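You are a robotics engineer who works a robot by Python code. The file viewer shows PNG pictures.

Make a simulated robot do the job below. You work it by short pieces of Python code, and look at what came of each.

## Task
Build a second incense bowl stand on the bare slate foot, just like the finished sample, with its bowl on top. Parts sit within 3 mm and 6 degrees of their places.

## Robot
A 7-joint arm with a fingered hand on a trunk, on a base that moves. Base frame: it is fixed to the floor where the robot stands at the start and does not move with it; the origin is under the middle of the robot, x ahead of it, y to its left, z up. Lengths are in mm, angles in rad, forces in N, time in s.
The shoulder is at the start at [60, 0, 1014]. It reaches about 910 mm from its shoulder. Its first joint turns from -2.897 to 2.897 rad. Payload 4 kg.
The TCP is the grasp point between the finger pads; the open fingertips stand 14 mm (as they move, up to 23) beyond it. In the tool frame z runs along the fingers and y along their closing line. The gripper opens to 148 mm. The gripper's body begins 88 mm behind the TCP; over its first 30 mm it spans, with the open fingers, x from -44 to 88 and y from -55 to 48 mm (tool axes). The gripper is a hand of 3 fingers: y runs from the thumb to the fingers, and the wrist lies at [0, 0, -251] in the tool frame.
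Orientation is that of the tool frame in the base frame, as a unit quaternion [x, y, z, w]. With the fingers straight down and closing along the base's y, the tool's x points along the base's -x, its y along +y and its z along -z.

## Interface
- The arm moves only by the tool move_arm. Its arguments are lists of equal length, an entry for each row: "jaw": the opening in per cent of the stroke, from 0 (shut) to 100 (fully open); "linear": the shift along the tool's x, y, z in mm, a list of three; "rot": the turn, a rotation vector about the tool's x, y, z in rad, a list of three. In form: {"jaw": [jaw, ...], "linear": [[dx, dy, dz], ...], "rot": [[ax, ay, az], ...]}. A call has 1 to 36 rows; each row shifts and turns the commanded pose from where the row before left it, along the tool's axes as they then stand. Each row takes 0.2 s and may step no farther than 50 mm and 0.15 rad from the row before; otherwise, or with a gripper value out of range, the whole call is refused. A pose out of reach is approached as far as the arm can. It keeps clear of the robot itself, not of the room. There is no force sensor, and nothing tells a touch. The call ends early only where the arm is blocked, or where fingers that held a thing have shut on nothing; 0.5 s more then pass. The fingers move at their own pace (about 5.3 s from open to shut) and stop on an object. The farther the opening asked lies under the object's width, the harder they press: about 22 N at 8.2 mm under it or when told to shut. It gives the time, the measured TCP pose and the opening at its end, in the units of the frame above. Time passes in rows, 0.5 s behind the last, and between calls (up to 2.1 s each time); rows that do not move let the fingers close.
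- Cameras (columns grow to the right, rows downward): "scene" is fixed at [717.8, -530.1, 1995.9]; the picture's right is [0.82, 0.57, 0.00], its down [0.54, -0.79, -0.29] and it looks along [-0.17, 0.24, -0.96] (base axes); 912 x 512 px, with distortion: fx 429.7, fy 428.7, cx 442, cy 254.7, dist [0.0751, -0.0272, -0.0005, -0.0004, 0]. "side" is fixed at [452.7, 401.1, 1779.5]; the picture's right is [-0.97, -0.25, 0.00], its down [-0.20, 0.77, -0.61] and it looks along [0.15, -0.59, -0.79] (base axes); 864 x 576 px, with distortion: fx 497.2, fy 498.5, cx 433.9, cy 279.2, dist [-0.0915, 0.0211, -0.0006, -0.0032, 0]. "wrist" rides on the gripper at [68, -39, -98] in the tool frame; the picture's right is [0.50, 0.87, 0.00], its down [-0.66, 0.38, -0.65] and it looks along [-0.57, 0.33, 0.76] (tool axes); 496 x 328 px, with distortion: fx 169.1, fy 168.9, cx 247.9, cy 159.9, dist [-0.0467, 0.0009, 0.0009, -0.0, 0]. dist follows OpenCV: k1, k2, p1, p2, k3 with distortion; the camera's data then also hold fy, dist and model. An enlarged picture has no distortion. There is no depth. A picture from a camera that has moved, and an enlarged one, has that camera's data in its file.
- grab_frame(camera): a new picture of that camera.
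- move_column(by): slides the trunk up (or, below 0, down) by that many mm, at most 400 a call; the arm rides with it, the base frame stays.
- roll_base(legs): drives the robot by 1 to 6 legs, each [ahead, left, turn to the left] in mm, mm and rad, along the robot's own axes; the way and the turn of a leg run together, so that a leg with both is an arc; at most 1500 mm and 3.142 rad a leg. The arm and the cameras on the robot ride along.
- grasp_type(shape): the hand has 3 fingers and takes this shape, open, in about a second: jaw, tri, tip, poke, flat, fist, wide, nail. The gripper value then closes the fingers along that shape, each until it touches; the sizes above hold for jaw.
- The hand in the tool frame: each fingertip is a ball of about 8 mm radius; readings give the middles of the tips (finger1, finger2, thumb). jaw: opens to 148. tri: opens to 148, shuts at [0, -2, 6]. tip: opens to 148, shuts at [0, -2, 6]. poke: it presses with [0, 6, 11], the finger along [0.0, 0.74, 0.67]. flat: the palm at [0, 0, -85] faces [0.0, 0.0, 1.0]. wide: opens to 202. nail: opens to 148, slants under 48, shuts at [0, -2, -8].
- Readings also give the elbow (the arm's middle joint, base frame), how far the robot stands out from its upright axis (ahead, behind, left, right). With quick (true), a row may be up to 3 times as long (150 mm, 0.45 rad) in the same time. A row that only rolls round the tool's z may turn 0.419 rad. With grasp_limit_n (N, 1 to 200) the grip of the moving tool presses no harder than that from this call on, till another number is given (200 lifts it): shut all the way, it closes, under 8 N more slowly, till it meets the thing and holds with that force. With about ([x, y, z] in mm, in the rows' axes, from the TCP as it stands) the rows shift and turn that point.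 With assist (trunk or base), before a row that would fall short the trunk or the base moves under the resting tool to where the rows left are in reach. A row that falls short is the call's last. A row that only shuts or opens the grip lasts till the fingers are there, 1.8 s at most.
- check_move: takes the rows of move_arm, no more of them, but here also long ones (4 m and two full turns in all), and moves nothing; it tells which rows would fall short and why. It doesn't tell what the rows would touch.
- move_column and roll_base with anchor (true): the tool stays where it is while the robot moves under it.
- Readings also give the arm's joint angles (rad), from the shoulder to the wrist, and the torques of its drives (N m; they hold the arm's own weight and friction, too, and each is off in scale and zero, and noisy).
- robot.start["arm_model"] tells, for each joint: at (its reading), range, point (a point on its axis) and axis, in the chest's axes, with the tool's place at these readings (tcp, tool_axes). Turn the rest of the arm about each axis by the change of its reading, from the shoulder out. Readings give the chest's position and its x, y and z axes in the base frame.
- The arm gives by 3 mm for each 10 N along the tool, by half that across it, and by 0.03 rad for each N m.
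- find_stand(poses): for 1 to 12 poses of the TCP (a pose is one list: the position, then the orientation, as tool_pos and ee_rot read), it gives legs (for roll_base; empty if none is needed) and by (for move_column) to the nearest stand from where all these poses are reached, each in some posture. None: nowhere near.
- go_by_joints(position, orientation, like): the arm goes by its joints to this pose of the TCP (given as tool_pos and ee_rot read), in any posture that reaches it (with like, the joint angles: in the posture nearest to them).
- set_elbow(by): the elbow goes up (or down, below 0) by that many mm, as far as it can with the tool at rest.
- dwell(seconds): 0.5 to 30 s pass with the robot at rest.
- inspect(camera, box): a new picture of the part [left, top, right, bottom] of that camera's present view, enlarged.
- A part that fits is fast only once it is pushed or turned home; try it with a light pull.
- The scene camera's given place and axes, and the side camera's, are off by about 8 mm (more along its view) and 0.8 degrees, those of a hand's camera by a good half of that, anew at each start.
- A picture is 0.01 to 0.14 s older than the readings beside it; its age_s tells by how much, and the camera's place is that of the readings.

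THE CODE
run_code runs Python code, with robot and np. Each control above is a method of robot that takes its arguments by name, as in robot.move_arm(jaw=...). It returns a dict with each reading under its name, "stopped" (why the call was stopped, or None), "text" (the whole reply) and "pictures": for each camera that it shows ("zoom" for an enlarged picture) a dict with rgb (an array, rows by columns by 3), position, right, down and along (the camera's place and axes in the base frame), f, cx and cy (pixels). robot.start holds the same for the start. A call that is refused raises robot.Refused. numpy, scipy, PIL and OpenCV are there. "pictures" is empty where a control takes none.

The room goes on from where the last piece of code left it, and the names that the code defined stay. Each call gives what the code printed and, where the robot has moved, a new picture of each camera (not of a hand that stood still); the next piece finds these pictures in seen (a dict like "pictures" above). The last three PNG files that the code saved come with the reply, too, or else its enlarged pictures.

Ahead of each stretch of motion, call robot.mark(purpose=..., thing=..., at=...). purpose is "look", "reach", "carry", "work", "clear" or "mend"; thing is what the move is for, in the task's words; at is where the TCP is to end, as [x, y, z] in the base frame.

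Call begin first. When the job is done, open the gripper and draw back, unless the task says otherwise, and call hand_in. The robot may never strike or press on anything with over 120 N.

Request:
begin()

```text
The code runs in /workdir/runs/start0.
clock: 0.0
tool_pos: [395.6, 37.2, 1183.6]
ee_rot: [0.0, 1.0, 0.0, 0.0]
gripper_width: 147.7
shape: jaw
fingertips: [[71.7, 41.1, 6.0], [-71.0, 40.9, 5.5], [-0.4, -81.8, 6.4]]
joint angles: [-0.061, -0.038, 0.047, 1.466, 0.002, 1.714, -1.461]
joint torques: [-0.06, -6.38, 1.36, -6.82, -0.09, 0.0, -0.02]
elbow: [83.3, 2.2, 1348.5]
trunk travel left (down, up): [-449.0, 141.0]
robot x, y, heading: [-0.9, 0.0, 0.001]
stands out: [479.0, 285.0, 309.0, 261.0]
chest position: [0.6, 1.0, 1013.2]
chest axes: [[1.0, 0.0, 0.0], [0.0, 1.0, -0.0001], [0.0, 0.0001, 1.0]]
at 0 s; pictures: scene, wrist, side
```

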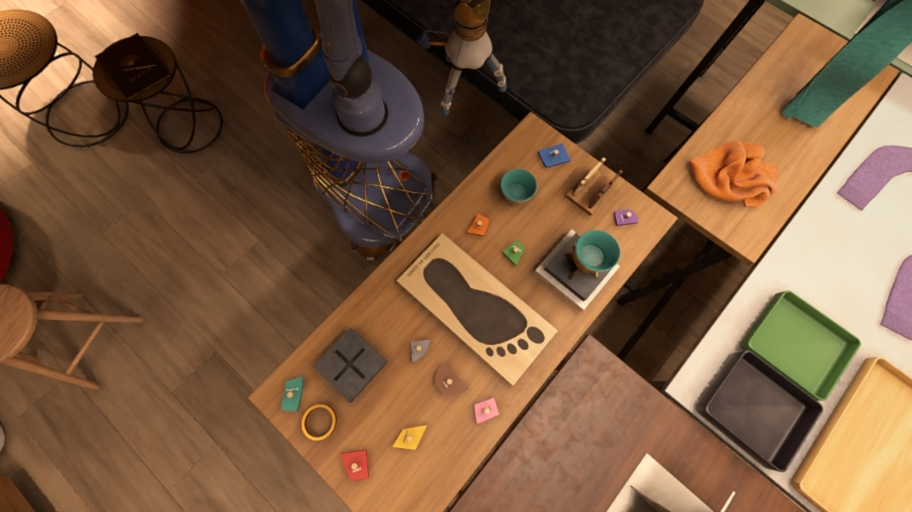

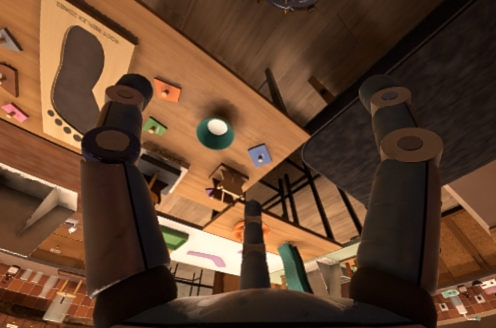

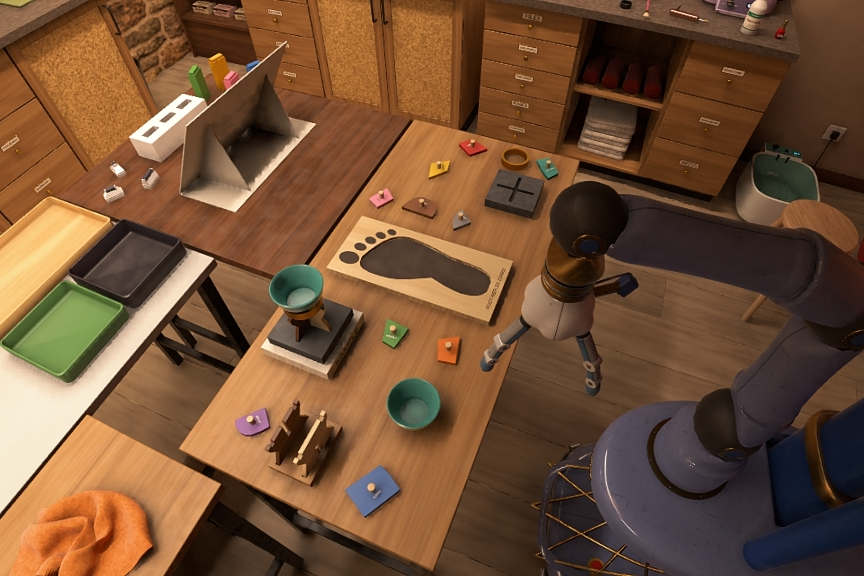

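```python
from PIL import Image
def sv(p,name):
    Image.fromarray(p['rgb']).save(name)
print(robot.start.keys())
print(robot.start['text'] if 'text' in robot.start else '')
print(robot.start['arm_model'])
Z={}
for n,cam,box in [('s_sample','side',[250,250,380,390]),('s_rack','side',[245,385,365,495]),('s_foot','side',[470,135,570,225])]:
    r=robot.inspect(camera=cam,box=box); Z[n]=r['pictures']['zoom']; sv(Z[n],n+'.png')
    print({k:(v if k!='rgb' else v.shape) for k,v in Z[n].items()})
```

```text
dict_keys(['stopped', 'text', 'clock', 'tool_pos', 'ee_rot', 'gripper_width', 'shape', 'fingertips', 'joint angles', 'joint torques', 'elbow', 'trunk travel left (down, up)', 'robot x, y, heading', 'stands out', 'chest position', 'chest axes', 'pictures', 'arm_model'])
clock: 0.0
tool_pos: [395.6, 37.2, 1183.6]
ee_rot: [0.0, 1.0, 0.0, 0.0]
gripper_width: 147.7
shape: jaw
fingertips: [[71.7, 41.1, 6.0], [-71.0, 40.9, 5.5], [-0.4, -81.8, 6.4]]
joint angles: [-0.061, -0.038, 0.047, 1.466, 0.002, 1.714, -1.461]
joint torques: [-0.06, -6.38, 1.36, -6.82, -0.09, 0.0, -0.02]
elbow: [83.3, 2.2, 1348.5]
trunk travel left (down, up): [-449.0, 141.0]
robot x, y, heading: [-0.9, 0.0, 0.001]
stands out: [479.0, 285.0, 309.0, 261.0]
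chest position: [0.6, 1.0, 1013.2]
chest axes: [[1.0, 0.0, 0.0], [0.0, 1.0, -0.0001], [0.0, 0.0001, 1.0]]
{'at': [-0.06161, -0.0384, 0.04782, 1.46555, 0.00175, 1.71461, -1.46102], 'range': [[-2.86234, 2.86234], [-1.46608, 2.05949], [-2.56563, 2.56563], [0.03491, 2.56563], [-2.86234, 2.86234], [-2.00713, 2.00713], [-3.00197, 3.00197]], 'point': [[60.0, -0.1, -161.7], [60.0, -0.1, 0.2], [56.1, -0.3, 101.1], [83.3, 3.1, 337.9], [180.0, 13.8, 388.9], [396.3, 37.6, 420.4], [396.3, 37.6, 350.4]], 'axis': [[0.0, 0.0001, -1.0], [-0.0616, 0.9981, 0.0001], [-0.0383, -0.0024, 0.9993], [-0.1091, 0.994, -0.0018], [0.9838, 0.1083, 0.1432], [-0.1094, 0.994, 0.0], [0.0, 0.0, -1.0]], 'slides': [False, False, False, False, False, False, False], 'tcp': [396.3, 37.6, 169.7], 'tool_axes': [[-1.0, 0.0002, 0.0], [0.0002, 1.0, 0.0], [0.0, 0.0, -1.0]]}
{'position': array([ 452.7,  401.1, 1779.5]), 'right': array([-0.9685, -0.2492,  0.    ]), 'down': array([-0.1972,  0.7667, -0.611 ]), 'along': array([ 0.1522, -0.5917, -0.7916]), 'f': 2023.4, 'cx': 920.7, 'cy': 119.4, 'age_s': 0.082, 'rgb': (576, 864, 3)}
{'position': array([ 452.7,  401.1, 1779.5]), 'right': array([-0.9685, -0.2492,  0.    ]), 'down': array([-0.1972,  0.7667, -0.611 ]), 'along': array([ 0.1522, -0.5917, -0.7916]), 'f': 2482.4, 'cx': 1088.1, 'cy': -529.6, 'age_s': 0.082, 'rgb': (576, 864, 3)}
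{'position': array([ 452.7,  401.1, 1779.5]), 'right': array([-0.9685, -0.2492,  0.    ]), 'down': array([-0.1972,  0.7667, -0.611 ]), 'along': array([ 0.1522, -0.5917, -0.7916]), 'f': 3115.3, 'cx': -115.5, 'cy': 915.3, 'age_s': 0.082, 'rgb': (576, 864, 3)}
at 0 s; pictures: s_sample.png, s_rack.png, s_foot.png
```

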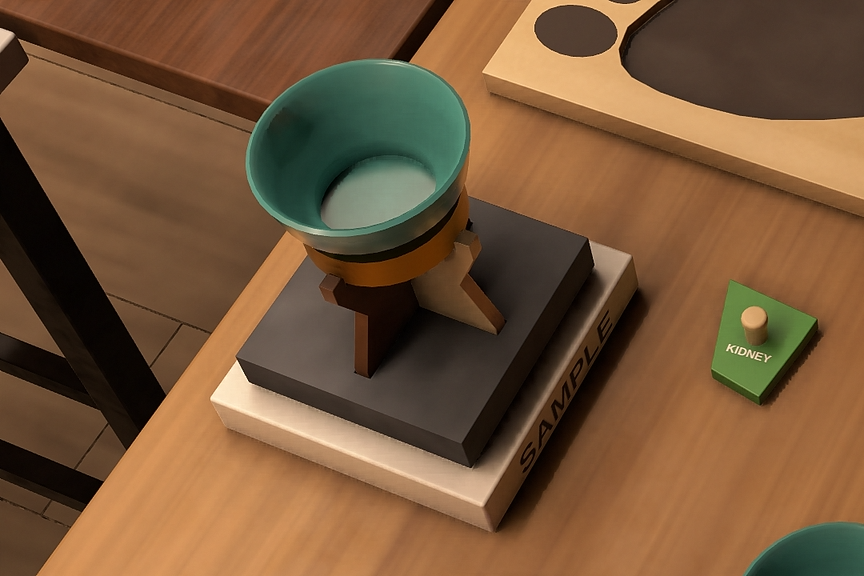

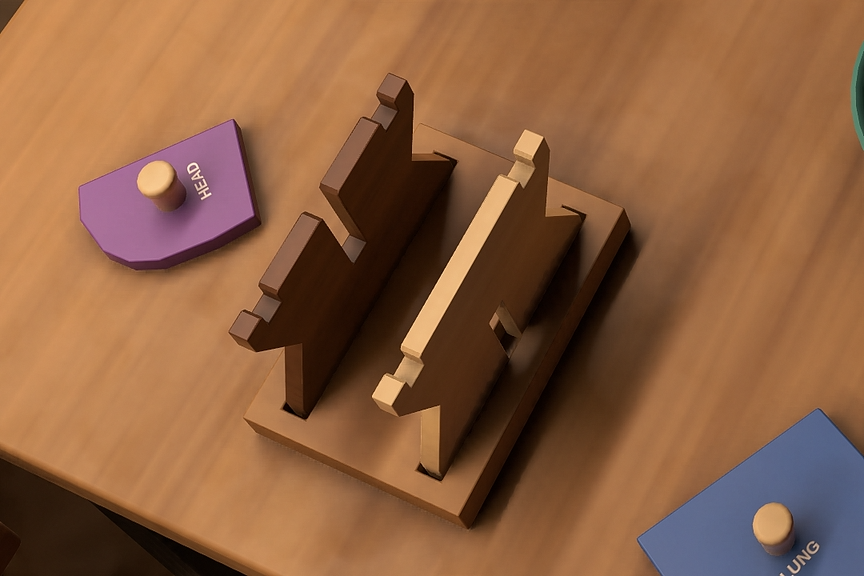

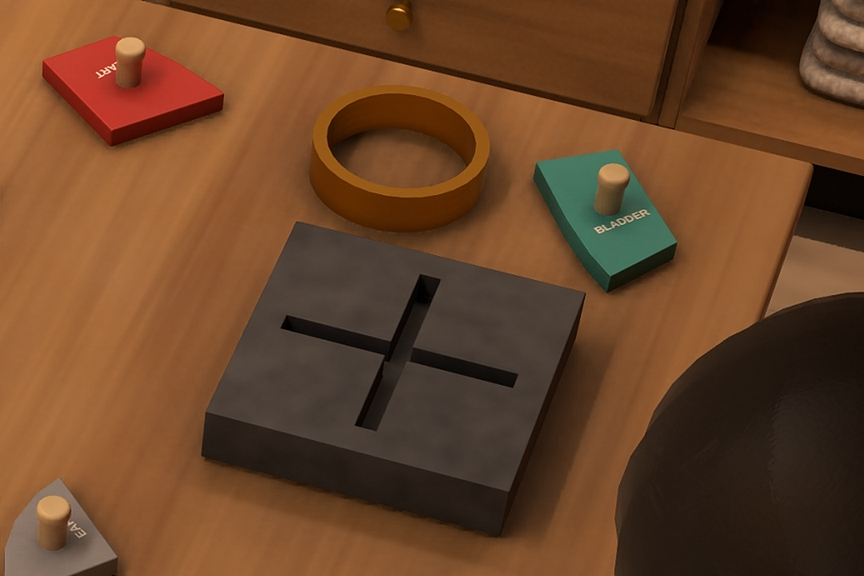

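```python
for n,cam,box in [('c_sample','scene',[525,215,635,315]),('c_rack','scene',[555,145,635,225]),('c_foot','scene',[285,320,395,450])]:
    r=robot.inspect(camera=cam,box=box); Z[n]=r['pictures']['zoom']; sv(Z[n],n+'.png')
    print({k:(v if k!='rgb' else v.shape) for k,v in Z[n].items()})
for k,p in robot.start['pictures'].items():
    print(k,{k:(v if k!='rgb' else v.shape) for k,v in p.items()})
```

```text
{'position': array([ 717.8, -530.1, 1995.9]), 'right': array([0.8224, 0.5689, 0.    ]), 'down': array([ 0.5444, -0.7869, -0.2905]), 'along': array([-0.1652,  0.2389, -0.9569]), 'f': 2211.1, 'cx': -247.2, 'cy': 204.0, 'age_s': 0.049, 'rgb': (514, 912, 3)}
{'position': array([ 717.8, -530.1, 1995.9]), 'right': array([0.8224, 0.5689, 0.    ]), 'down': array([ 0.5444, -0.7869, -0.2905]), 'along': array([-0.1652,  0.2389, -0.9569]), 'f': 2772.8, 'cx': -519.8, 'cy': 702.8, 'age_s': 0.049, 'rgb': (514, 912, 3)}
{'position': array([ 717.8, -530.1, 1995.9]), 'right': array([0.8224, 0.5689, 0.    ]), 'down': array([ 0.5444, -0.7869, -0.2905]), 'along': array([-0.1652,  0.2389, -0.9569]), 'f': 1722.2, 'cx': 859.8, 'cy': -259.9, 'age_s': 0.049, 'rgb': (514, 912, 3)}
scene {'position': array([ 717.8, -530.1, 1995.9]), 'right': array([0.8224, 0.5689, 0.    ]), 'down': array([ 0.5444, -0.7869, -0.2905]), 'along': array([-0.1652,  0.2389, -0.9569]), 'f': 429.7, 'cx': 442.0, 'cy': 254.7, 'fy': 428.7, 'dist': array([ 0.0751, -0.0272, -0.0005, -0.0004,  0.    ]), 'model': 'radial', 'age_s': 0.049, 'rgb': (512, 912, 3)}
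wrist {'position': array([ 327. ,   -1.6, 1281.1]), 'right': array([-4.990e-01,  8.666e-01, -2.000e-04]), 'down': array([0.6562, 0.3779, 0.6532]), 'along': array([ 0.5661,  0.3258, -0.7572]), 'f': 169.1, 'cx': 247.9, 'cy': 159.9, 'fy': 168.9, 'dist': array([-0.0467,  0.0009,  0.0009, -0.    ,  0.    ]), 'model': 'radial', 'age_s': 0.038, 'rgb': (328, 496, 3)}
side {'position': array([ 452.7,  401.1, 1779.5]), 'right': array([-0.9685, -0.2492,  0.    ]), 'down': array([-0.1972,  0.7667, -0.611 ]), 'along': array([ 0.1522, -0.5917, -0.7916]), 'f': 497.2, 'cx': 433.9, 'cy': 279.2, 'fy': 498.5, 'dist': array([-0.0915,  0.0211, -0.0006, -0.0032,  0.    ]), 'model': 'radial', 'age_s': 0.082, 'rgb': (576, 864, 3)}
at 0 s; pictures: c_sample.png, c_rack.png, c_foot.png
```

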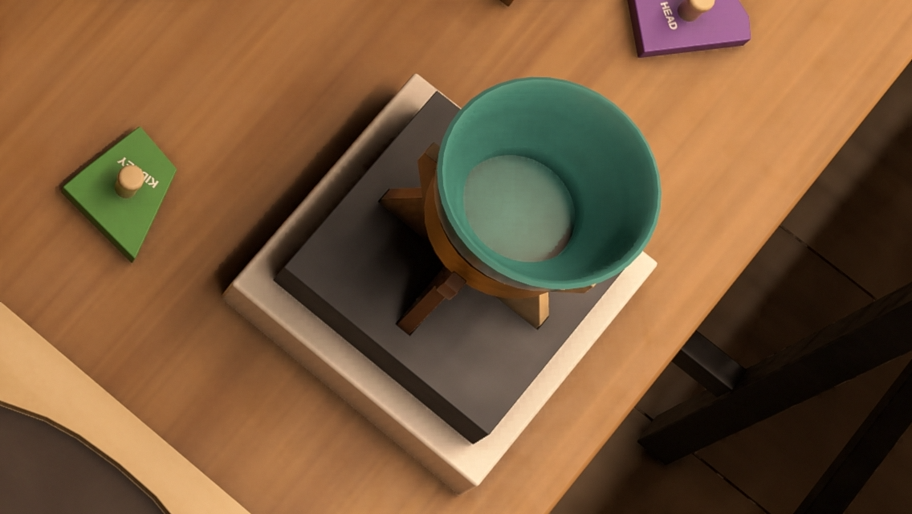

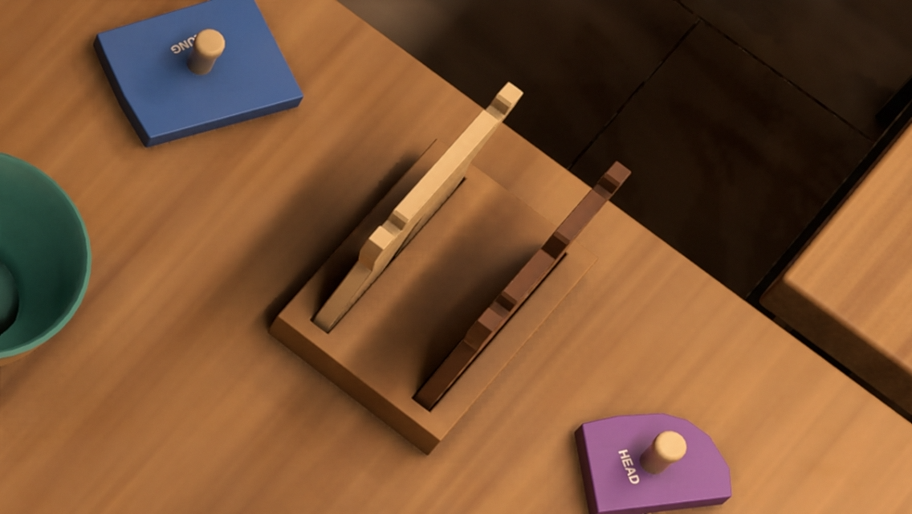

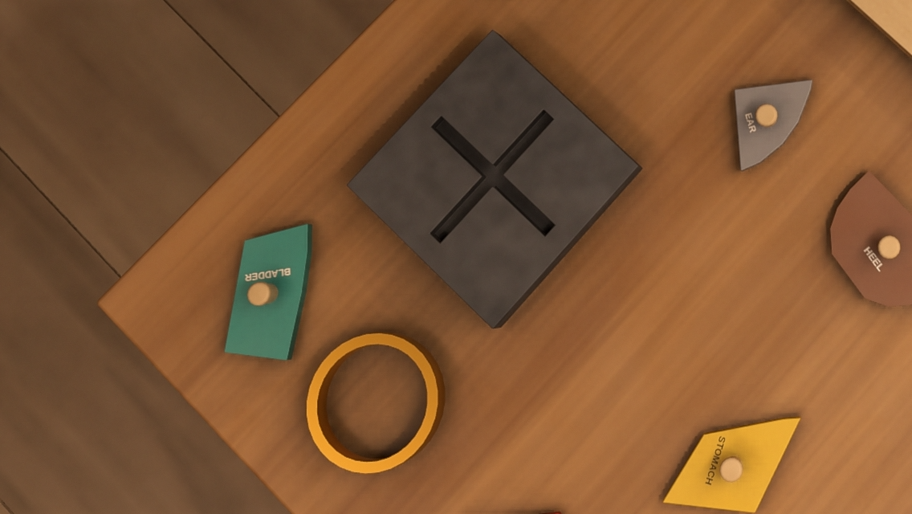

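```python
for n,cam,box in [('c_hand','scene',[420,20,530,120]),('s_hand','side',[470,290,620,400]),('s_bowl','side',[370,360,470,440])]:
    r=robot.inspect(camera=cam,box=box); Z[n]=r['pictures']['zoom']; sv(Z[n],n+'.png')
    print({k:(v if k!='rgb' else v.shape) for k,v in Z[n].items()})
print(r['text'])
```

```text
{'position': array([ 717.8, -530.1, 1995.9]), 'right': array([0.8224, 0.5689, 0.    ]), 'down': array([ 0.5444, -0.7869, -0.2905]), 'along': array([-0.1652,  0.2389, -0.9569]), 'f': 2278.3, 'cx': 282.6, 'cy': 1222.6, 'age_s': 0.049, 'rgb': (514, 912, 3)}
{'position': array([ 452.7,  401.1, 1779.5]), 'right': array([-0.9685, -0.2492,  0.    ]), 'down': array([-0.1972,  0.7667, -0.611 ]), 'along': array([ 0.1522, -0.5917, -0.7916]), 'f': 2548.9, 'cx': -148.7, 'cy': -55.3, 'age_s': 0.082, 'rgb': (576, 864, 3)}
{'position': array([ 452.7,  401.1, 1779.5]), 'right': array([-0.9685, -0.2492,  0.    ]), 'down': array([-0.1972,  0.7667, -0.611 ]), 'along': array([ 0.1522, -0.5917, -0.7916]), 'f': 3520.5, 'cx': 530.1, 'cy': -572.3, 'age_s': 0.082, 'rgb': (576, 864, 3)}
7.08 times; it has an f, cx and cy of its own
at 0 s; pictures: c_hand.png, s_hand.png, s_bowl.png
```

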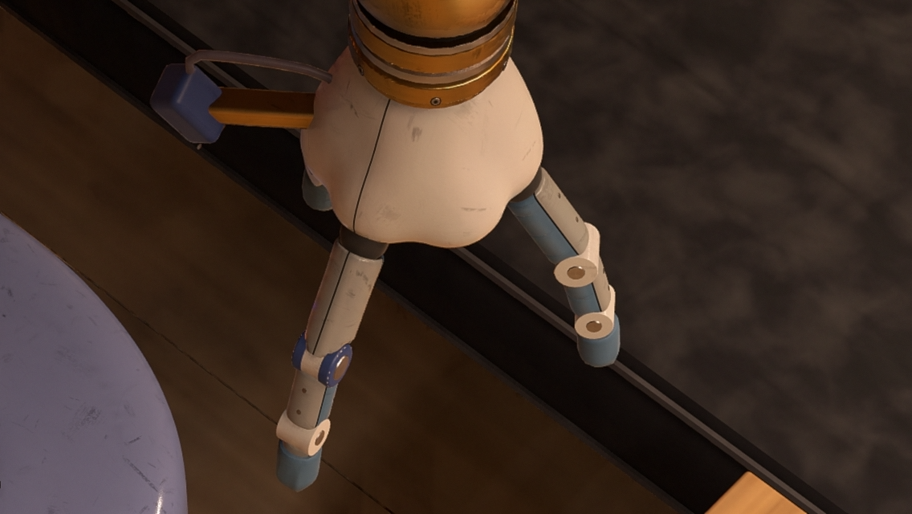

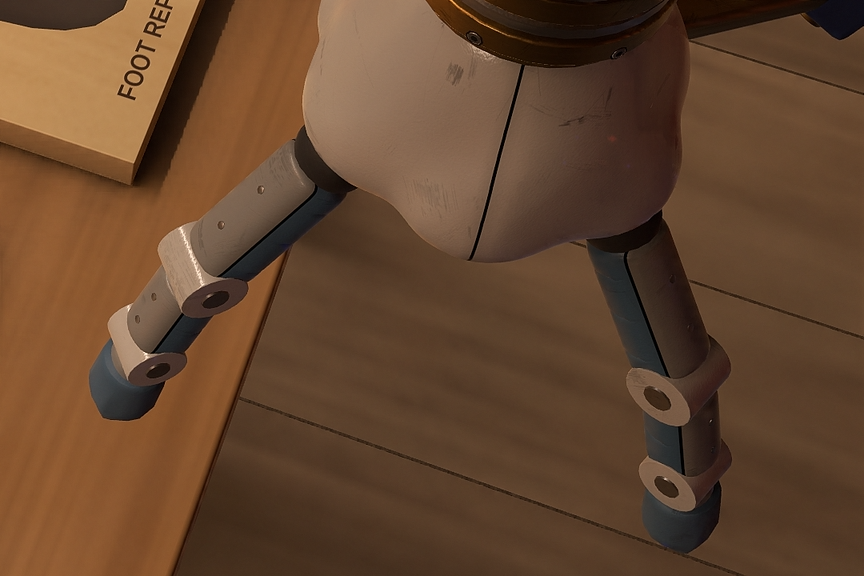

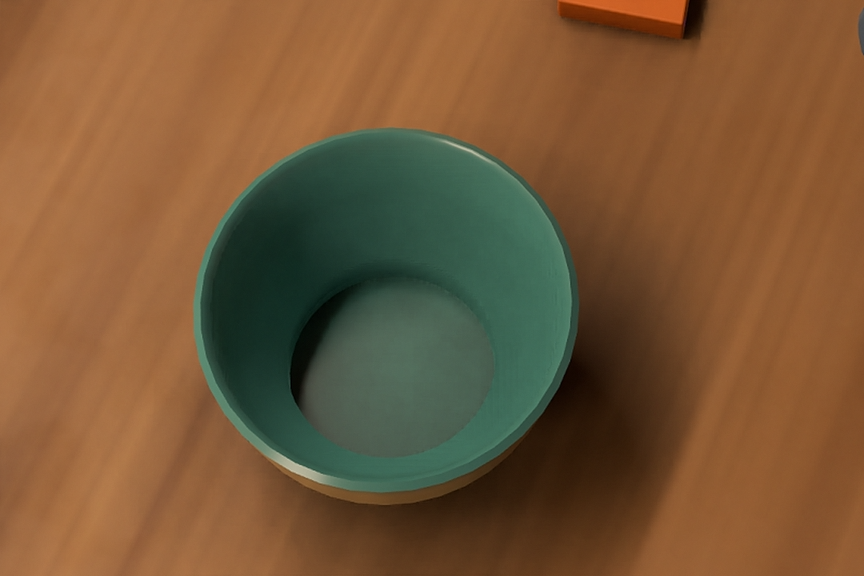

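```python
import cv2
from scipy.spatial.transform import Rotation as Ro
from scipy.optimize import least_squares
from PIL import ImageDraw
np.set_printoptions(precision=2,suppress=True,linewidth=160)
def Rcam(p):
    M=np.array([p['right'],p['down'],p['along']]).T
    U,_,Vt=np.linalg.svd(M); return U@Vt
def nrm(p,uv):
    uv=np.array(uv,float)
    if 'dist' in p:
        K=np.array([[p['f'],0,p['cx']],[0,p['fy'],p['cy']],[0,0,1]])
        return cv2.undistortPoints(uv.reshape(-1,1,2),K,np.array(p['dist'])).reshape(uv.shape)
    return (uv-[p['cx'],p['cy']])/p['f']
CAM0={k:(np.array(robot.start['pictures'][k]['position']),Rcam(robot.start['pictures'][k])) for k in ['scene','side']}
CAM=dict(CAM0)
def tri(obs):
    A=np.zeros((3,3));b=np.zeros(3);L=[]
    for (C,R),n in obs:
        d=R@np.r_[n,1];d/=np.linalg.norm(d);P=np.eye(3)-np.outer(d,d);A+=P;b+=P@C;L.append((P,C))
    X=np.linalg.solve(A,b)
    return X,[float(np.linalg.norm(P@(X-C))) for P,C in L]
def cn(n): return 'scene' if n[0]=='c' else 'side'
def T2(a,ua,b,ub): return tri([(CAM[cn(a)],nrm(Z[a],ua)),(CAM[cn(b)],nrm(Z[b],ub))])
for s,c in [((297,222),(496,326)),((585,293),(348,184)),((506,491),(493,31)),((205,412),(640,167))]:
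    print(T2('s_foot',s,'c_foot',c))
print('f2',T2('s_hand',(124,387),'c_hand',(599,347)), 395.6+71,37.2+40.9,1183.6-5.5)
for s,c in [((625,208),(277,318)),((420,124),(440,440))]:
    print(T2('s_rack',s,'c_rack',c))
def zoom(n,cam,box):
    r=robot.inspect(camera=cam,box=[float(b) for b in box]); Z[n]=r['pictures']['zoom']; sv(Z[n],n+'.png'); return Z[n]
zoom('s_foot2','side',[480,165,550,220]);zoom('c_foot2','scene',[310,325,392,405]);zoom('w0','wrist',[170,100,290,210]);
```

```text
(array([ 550.44, -688.88,  879.22]), [4.803373185233961, 4.803373185233966])
(array([ 421.59, -675.22,  877.76]), [4.2946904387748726, 4.294690438774887])
(array([ 437.97, -547.72,  876.8 ]), [3.4207245630345846, 3.420724563034625])
(array([ 566.64, -562.38,  877.31]), [4.200107374568433, 4.200107374568262])
f2 (array([ 463.43,   73.58, 1173.14]), [1.0494177398462328, 1.0494177398462137]) 466.6 78.1 1178.1
(array([711.72, 102.19, 862.67]), [0.612097290757885, 0.6120972907578869])
(array([799.94,  91.1 , 864.45]), [0.4850006948919846, 0.48500069489201153])
at 0 s; pictures: s_foot2.png, c_foot2.png, w0.png
```

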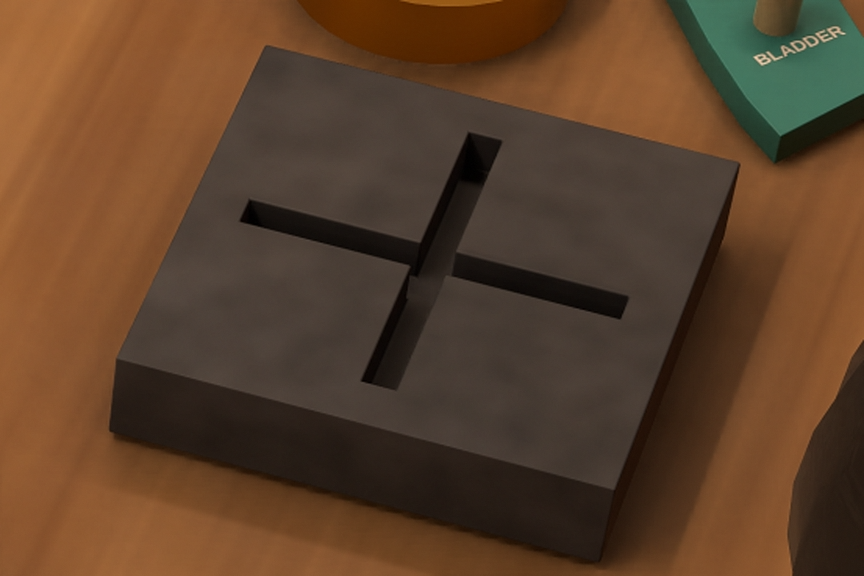

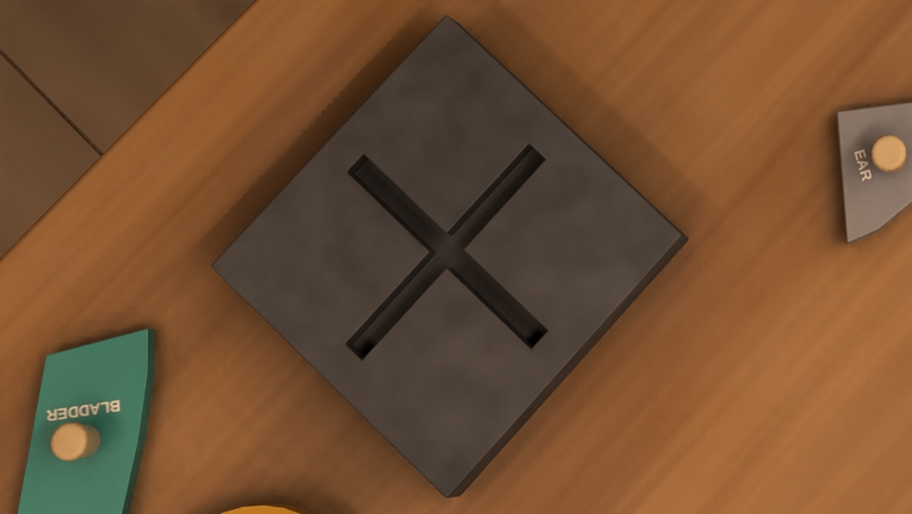

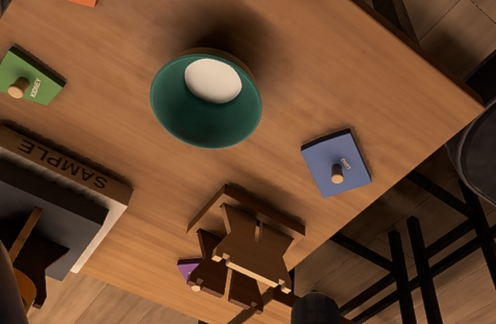

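```python
zoom('s_rack2','side',[262,395,348,490]);zoom('c_rack2','scene',[563,154,627,218]);
p=zoom('w_rack','wrist',[200,158,256,208])
Image.fromarray(p['rgb']).resize((992,656),Image.BICUBIC).save('w_rack.png')
print({k:(v if k!='rgb' else v.shape) for k,v in p.items()})
```

```text
{'position': array([ 327. ,   -1.6, 1281.1]), 'right': array([-0.5 ,  0.87, -0.  ]), 'down': array([0.66, 0.38, 0.65]), 'along': array([ 0.57,  0.33, -0.76]), 'f': 1087.9, 'cx': 376.9, 'cy': 12.0, 'age_s': 0.038, 'rgb': (324, 496, 3)}
at 0 s; pictures: s_rack2.png, c_rack2.png, w_rack.png
```

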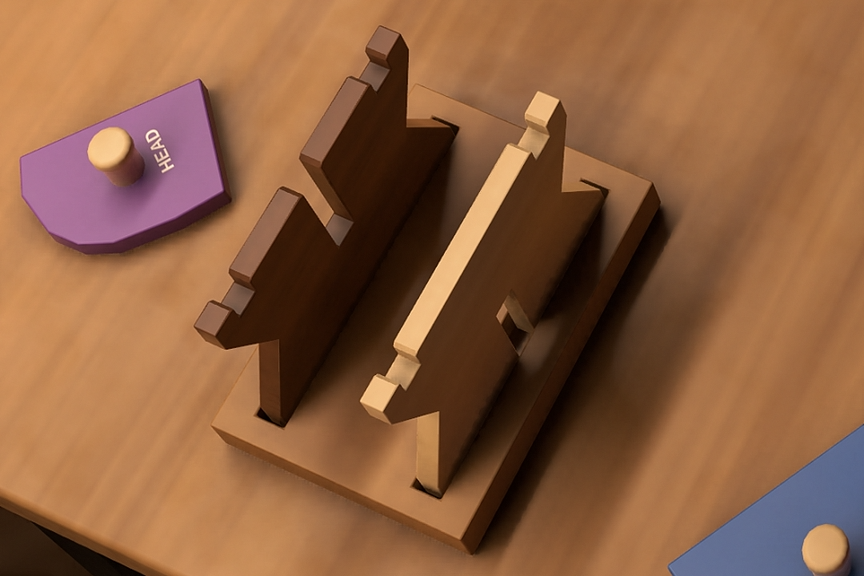

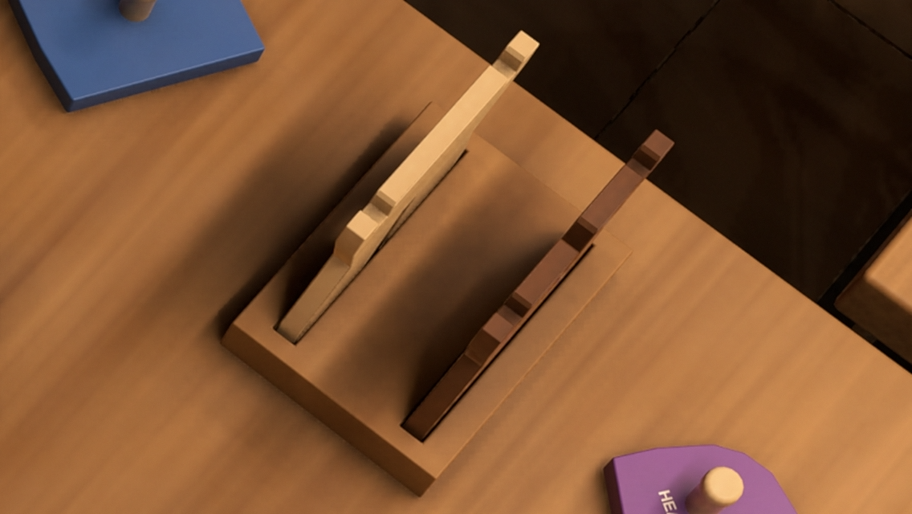

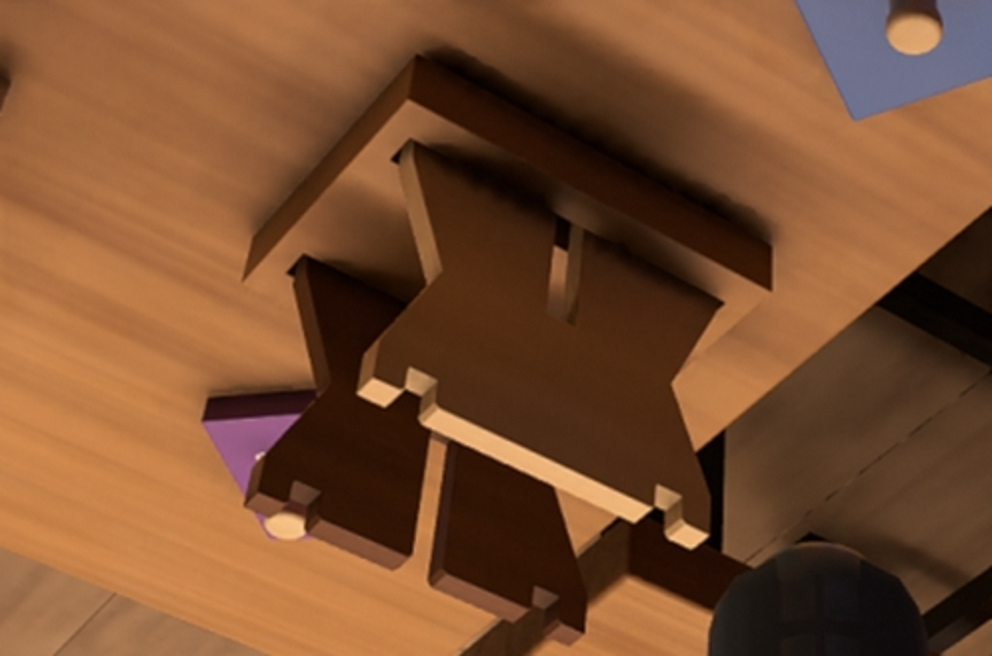

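```python
P0=robot.start['pictures']
WR0=(np.array(P0['wrist']['position']),Rcam(P0['wrist']))
def projfull(cam,X,pose=None):
    p=P0[cam]; C,R=pose if pose is not None else CAM[cam]
    x=R.T@(np.array(X,float)-C)
    K=np.array([[p['f'],0,p['cx']],[0,p['fy'],p['cy']],[0,0,1]])
    return cv2.projectPoints(x.reshape(1,1,3),np.zeros(3),np.zeros(3),K,np.array(p['dist']))[0].ravel()
def projz(p,pose,X):
    C,R=pose; x=(np.array(X,float)-C)@R
    return x[...,:2]/x[...,2:]*p['f']+[p['cx'],p['cy']]
def view(cam,X,k=6,pose=None):
    u,v=projfull(cam,X,pose); H,W=P0[cam]['rgb'].shape[:2]
    w,h=W/k/2,H/k/2
    u=min(max(u,w),W-w); v=min(max(v,h),H-h)
    return robot.inspect(camera=cam,box=[float(u-w),float(v-h),float(u+w),float(v+h)])['pictures']['zoom']
LM={'tabNL':((531,112),(433,570)),'tabFL':((677,217),(180,448)),'tabNR':((249,399),(579,159)),
    'pzA':((441,234),(489,320)),'pzB':((397,280),(514,261)),'pzC':((513,383),(362,216)),'pzD':((557,331),(328,265)),
    'kblue':((555,152),(371,487)),'kpurp':((628,215),(251,419)),'korng':((479,223),(448,345)),'kgreen':((515,250),(393,329)),
    'kgrey':((419,349),(461,214)),'kpink':((487,411),(381,193)),'kyel':((409,439),(440,164)),'kred':((354,467),(473,142)),'kteal':((290,395),(549,163))}
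LX={}
for k,(a,b) in LM.items():
    X,e=tri([(CAM['scene'],nrm(P0['scene'],a)),(CAM['side'],nrm(P0['side'],b))]);LX[k]=X;print(k,X,np.array(e))
MT={}
def montage(name,cam,keys,pts,pose=None,half=40,up=3,cols=4,k=6):
    S=2*half*up; rows=(len(keys)+cols-1)//cols
    M=Image.new('RGB',(cols*S,rows*S)); info=[]
    for i,kk in enumerate(keys):
        p=view(cam,pts[kk],k,pose); uv=projz(p,pose if pose is not None else CAM[cam],pts[kk])
        x0,y0=int(round(uv[0]))-half,int(round(uv[1]))-half
        im=Image.fromarray(p['rgb']).crop((x0,y0,x0+2*half,y0+2*half)).resize((S,S),Image.BICUBIC)
        ImageDraw.Draw(im).text((3,3),kk,fill=(255,255,255))
        M.paste(im,((i%cols)*S,(i//cols)*S)); info.append((kk,p,x0,y0))
    M.save(name+'.png'); MT[name]=(info,S,up,cols)
def mpick(name,u,v):
    info,S,up,cols=MT[name]; i=int(v//S)*cols+int(u//S); kk,p,x0,y0=info[i]
    return kk,nrm(p,(x0+(u%S+0.5)/up-0.5,y0+(v%S+0.5)/up-0.5))
montage('m_c','scene',list(LM),LX);montage('m_s','side',list(LM),LX)
montage('m_w','wrist',['tabNL','pzA','pzC','kblue','kpurp','korng','kgreen','kpink'],LX,pose=WR0,half=30,up=4)
```

```text
tabNL [480.86 295.9  838.19] [0.51 0.51]
tabFL [999.84 222.55 850.02] [0.26 0.26]
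tabNR [ 333.67 -826.33  852.55] [6.5 6.5]
pzA [ 484.92 -200.83  868.23] [1.56 1.56]
pzB [ 460.19 -377.28  870.46] [4.37 4.37]
pzC [ 856.74 -425.03  875.86] [2.14 2.14]
pzD [ 881.14 -252.39  876.11] [2.95 2.95]
kblue [617.77 197.76 870.86] [1.51 1.51]
kpurp [882.46 138.51 872.73] [0.14 0.14]
korng [ 555.62 -115.17  873.65] [0.6 0.6]
kgreen [ 679.48 -125.01  871.9 ] [0.95 0.95]
kgrey [ 615.31 -491.65  878.06] [4.31 4.31]
kpink [ 837.32 -516.69  877.39] [3.59 3.59]
kyel [ 716.74 -675.17  873.33] [4.99 4.99]
kred [ 646.05 -794.9   875.11] [4.81 4.81]
kteal [ 417.7  -758.89  873.08] [4.91 4.91]
at 0 s; pictures: m_c.png, m_s.png, m_w.png
```

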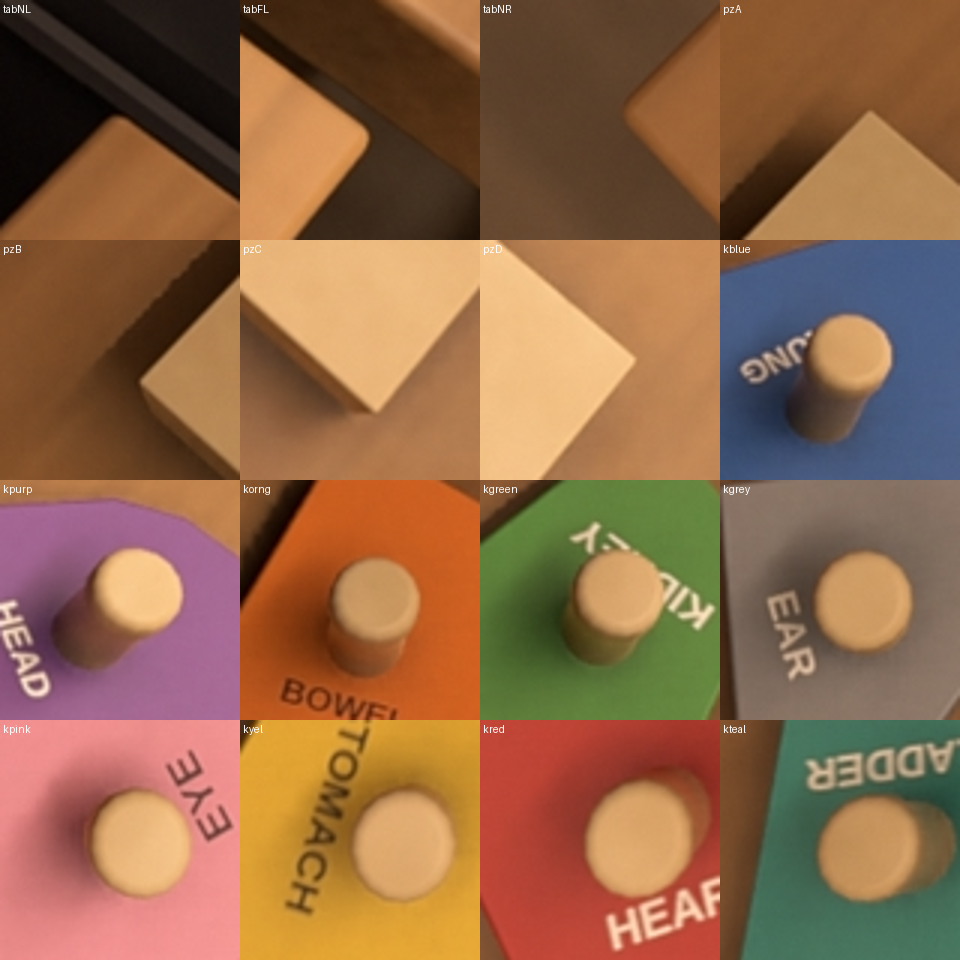

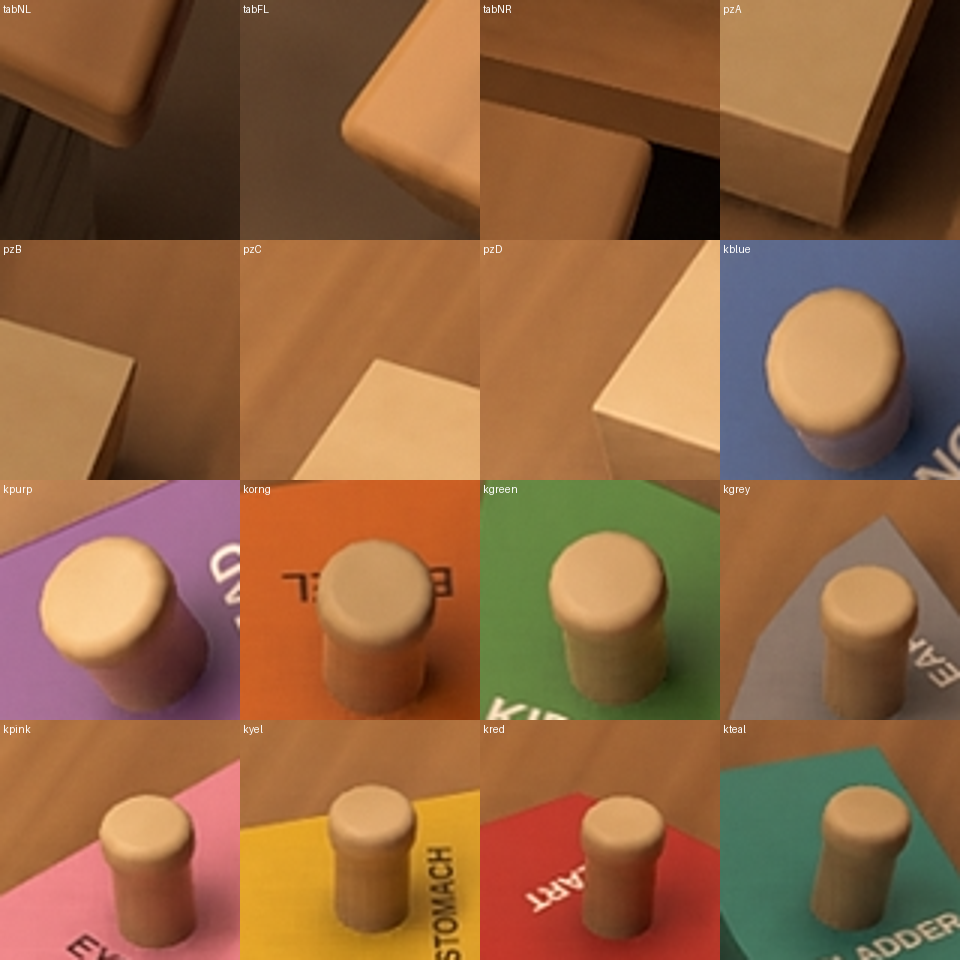

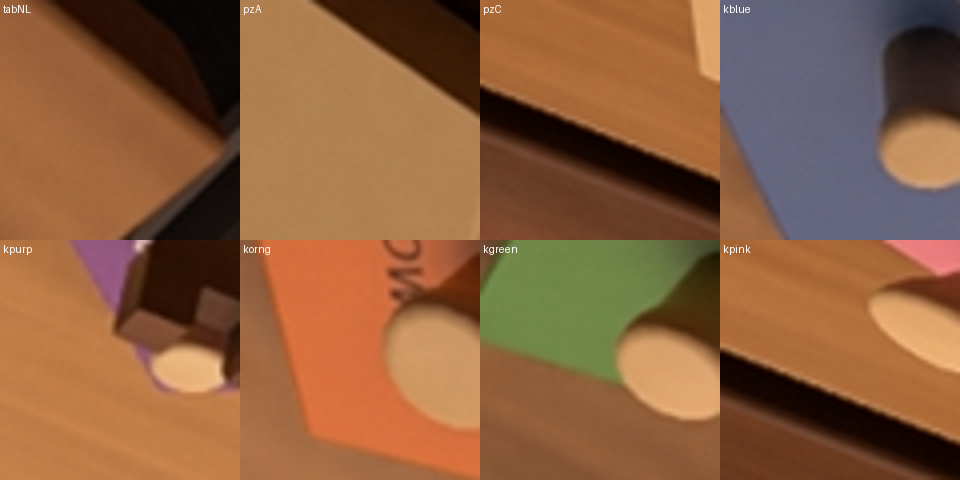

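```python
montage('m_w','wrist',['pzA','pzC','kblue','kpurp','korng','kgreen','kpink','kgrey'],LX,pose=WR0,half=60,up=2)
p=zoom('w_f1','wrist',[75,65,175,170]);Image.fromarray(p['rgb']).resize((992,p['rgb'].shape[0]*2),Image.BICUBIC).save('w_f1.png');print(p['rgb'].shape)
p=zoom('w_f2','wrist',[345,65,450,170]);Image.fromarray(p['rgb']).resize((992,p['rgb'].shape[0]*2),Image.BICUBIC).save('w_f2.png')
T0=(np.array(robot.start['tool_pos']),Ro.from_quat(robot.start['ee_rot']).as_matrix())
for t in robot.start['fingertips']:
    X=T0[0]+T0[1]@np.array(t)
    print(t,X,projfull('wrist',X,WR0),2*projz(Z['w_f1'],WR0,X),2*projz(Z['w_f2'],WR0,X),2*projz(Z['w_rack'],WR0,X),projz(Z['c_hand'],CAM['scene'],X),projz(Z['s_hand'],CAM['side'],X))
```

```text
(324, 496, 3)
[71.7, 41.1, 6.0] [ 323.9   78.3 1177.6] [361.11  97.01] [1907.79  216.34] [246.7  226.63] [2254.68 -812.02] [333.42 177.98] [658.46 517.81]
[-71.0, 40.9, 5.5] [ 466.6   78.1 1178.1] [247.38 209.98] [1237.19  876.14] [-407.14  869.94] [747.02 671.35] [610.25 334.62] [106.5  390.52]
[-0.4, -81.8, 6.4] [ 396.   -44.6 1177.2] [134.46  98.59] [571.44 225.81] [-1056.24   235.87] [-749.7  -790.73] [310.19 458.61] [429.26  75.21]
at 0 s; pictures: m_w.png, w_f1.png, w_f2.png
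```

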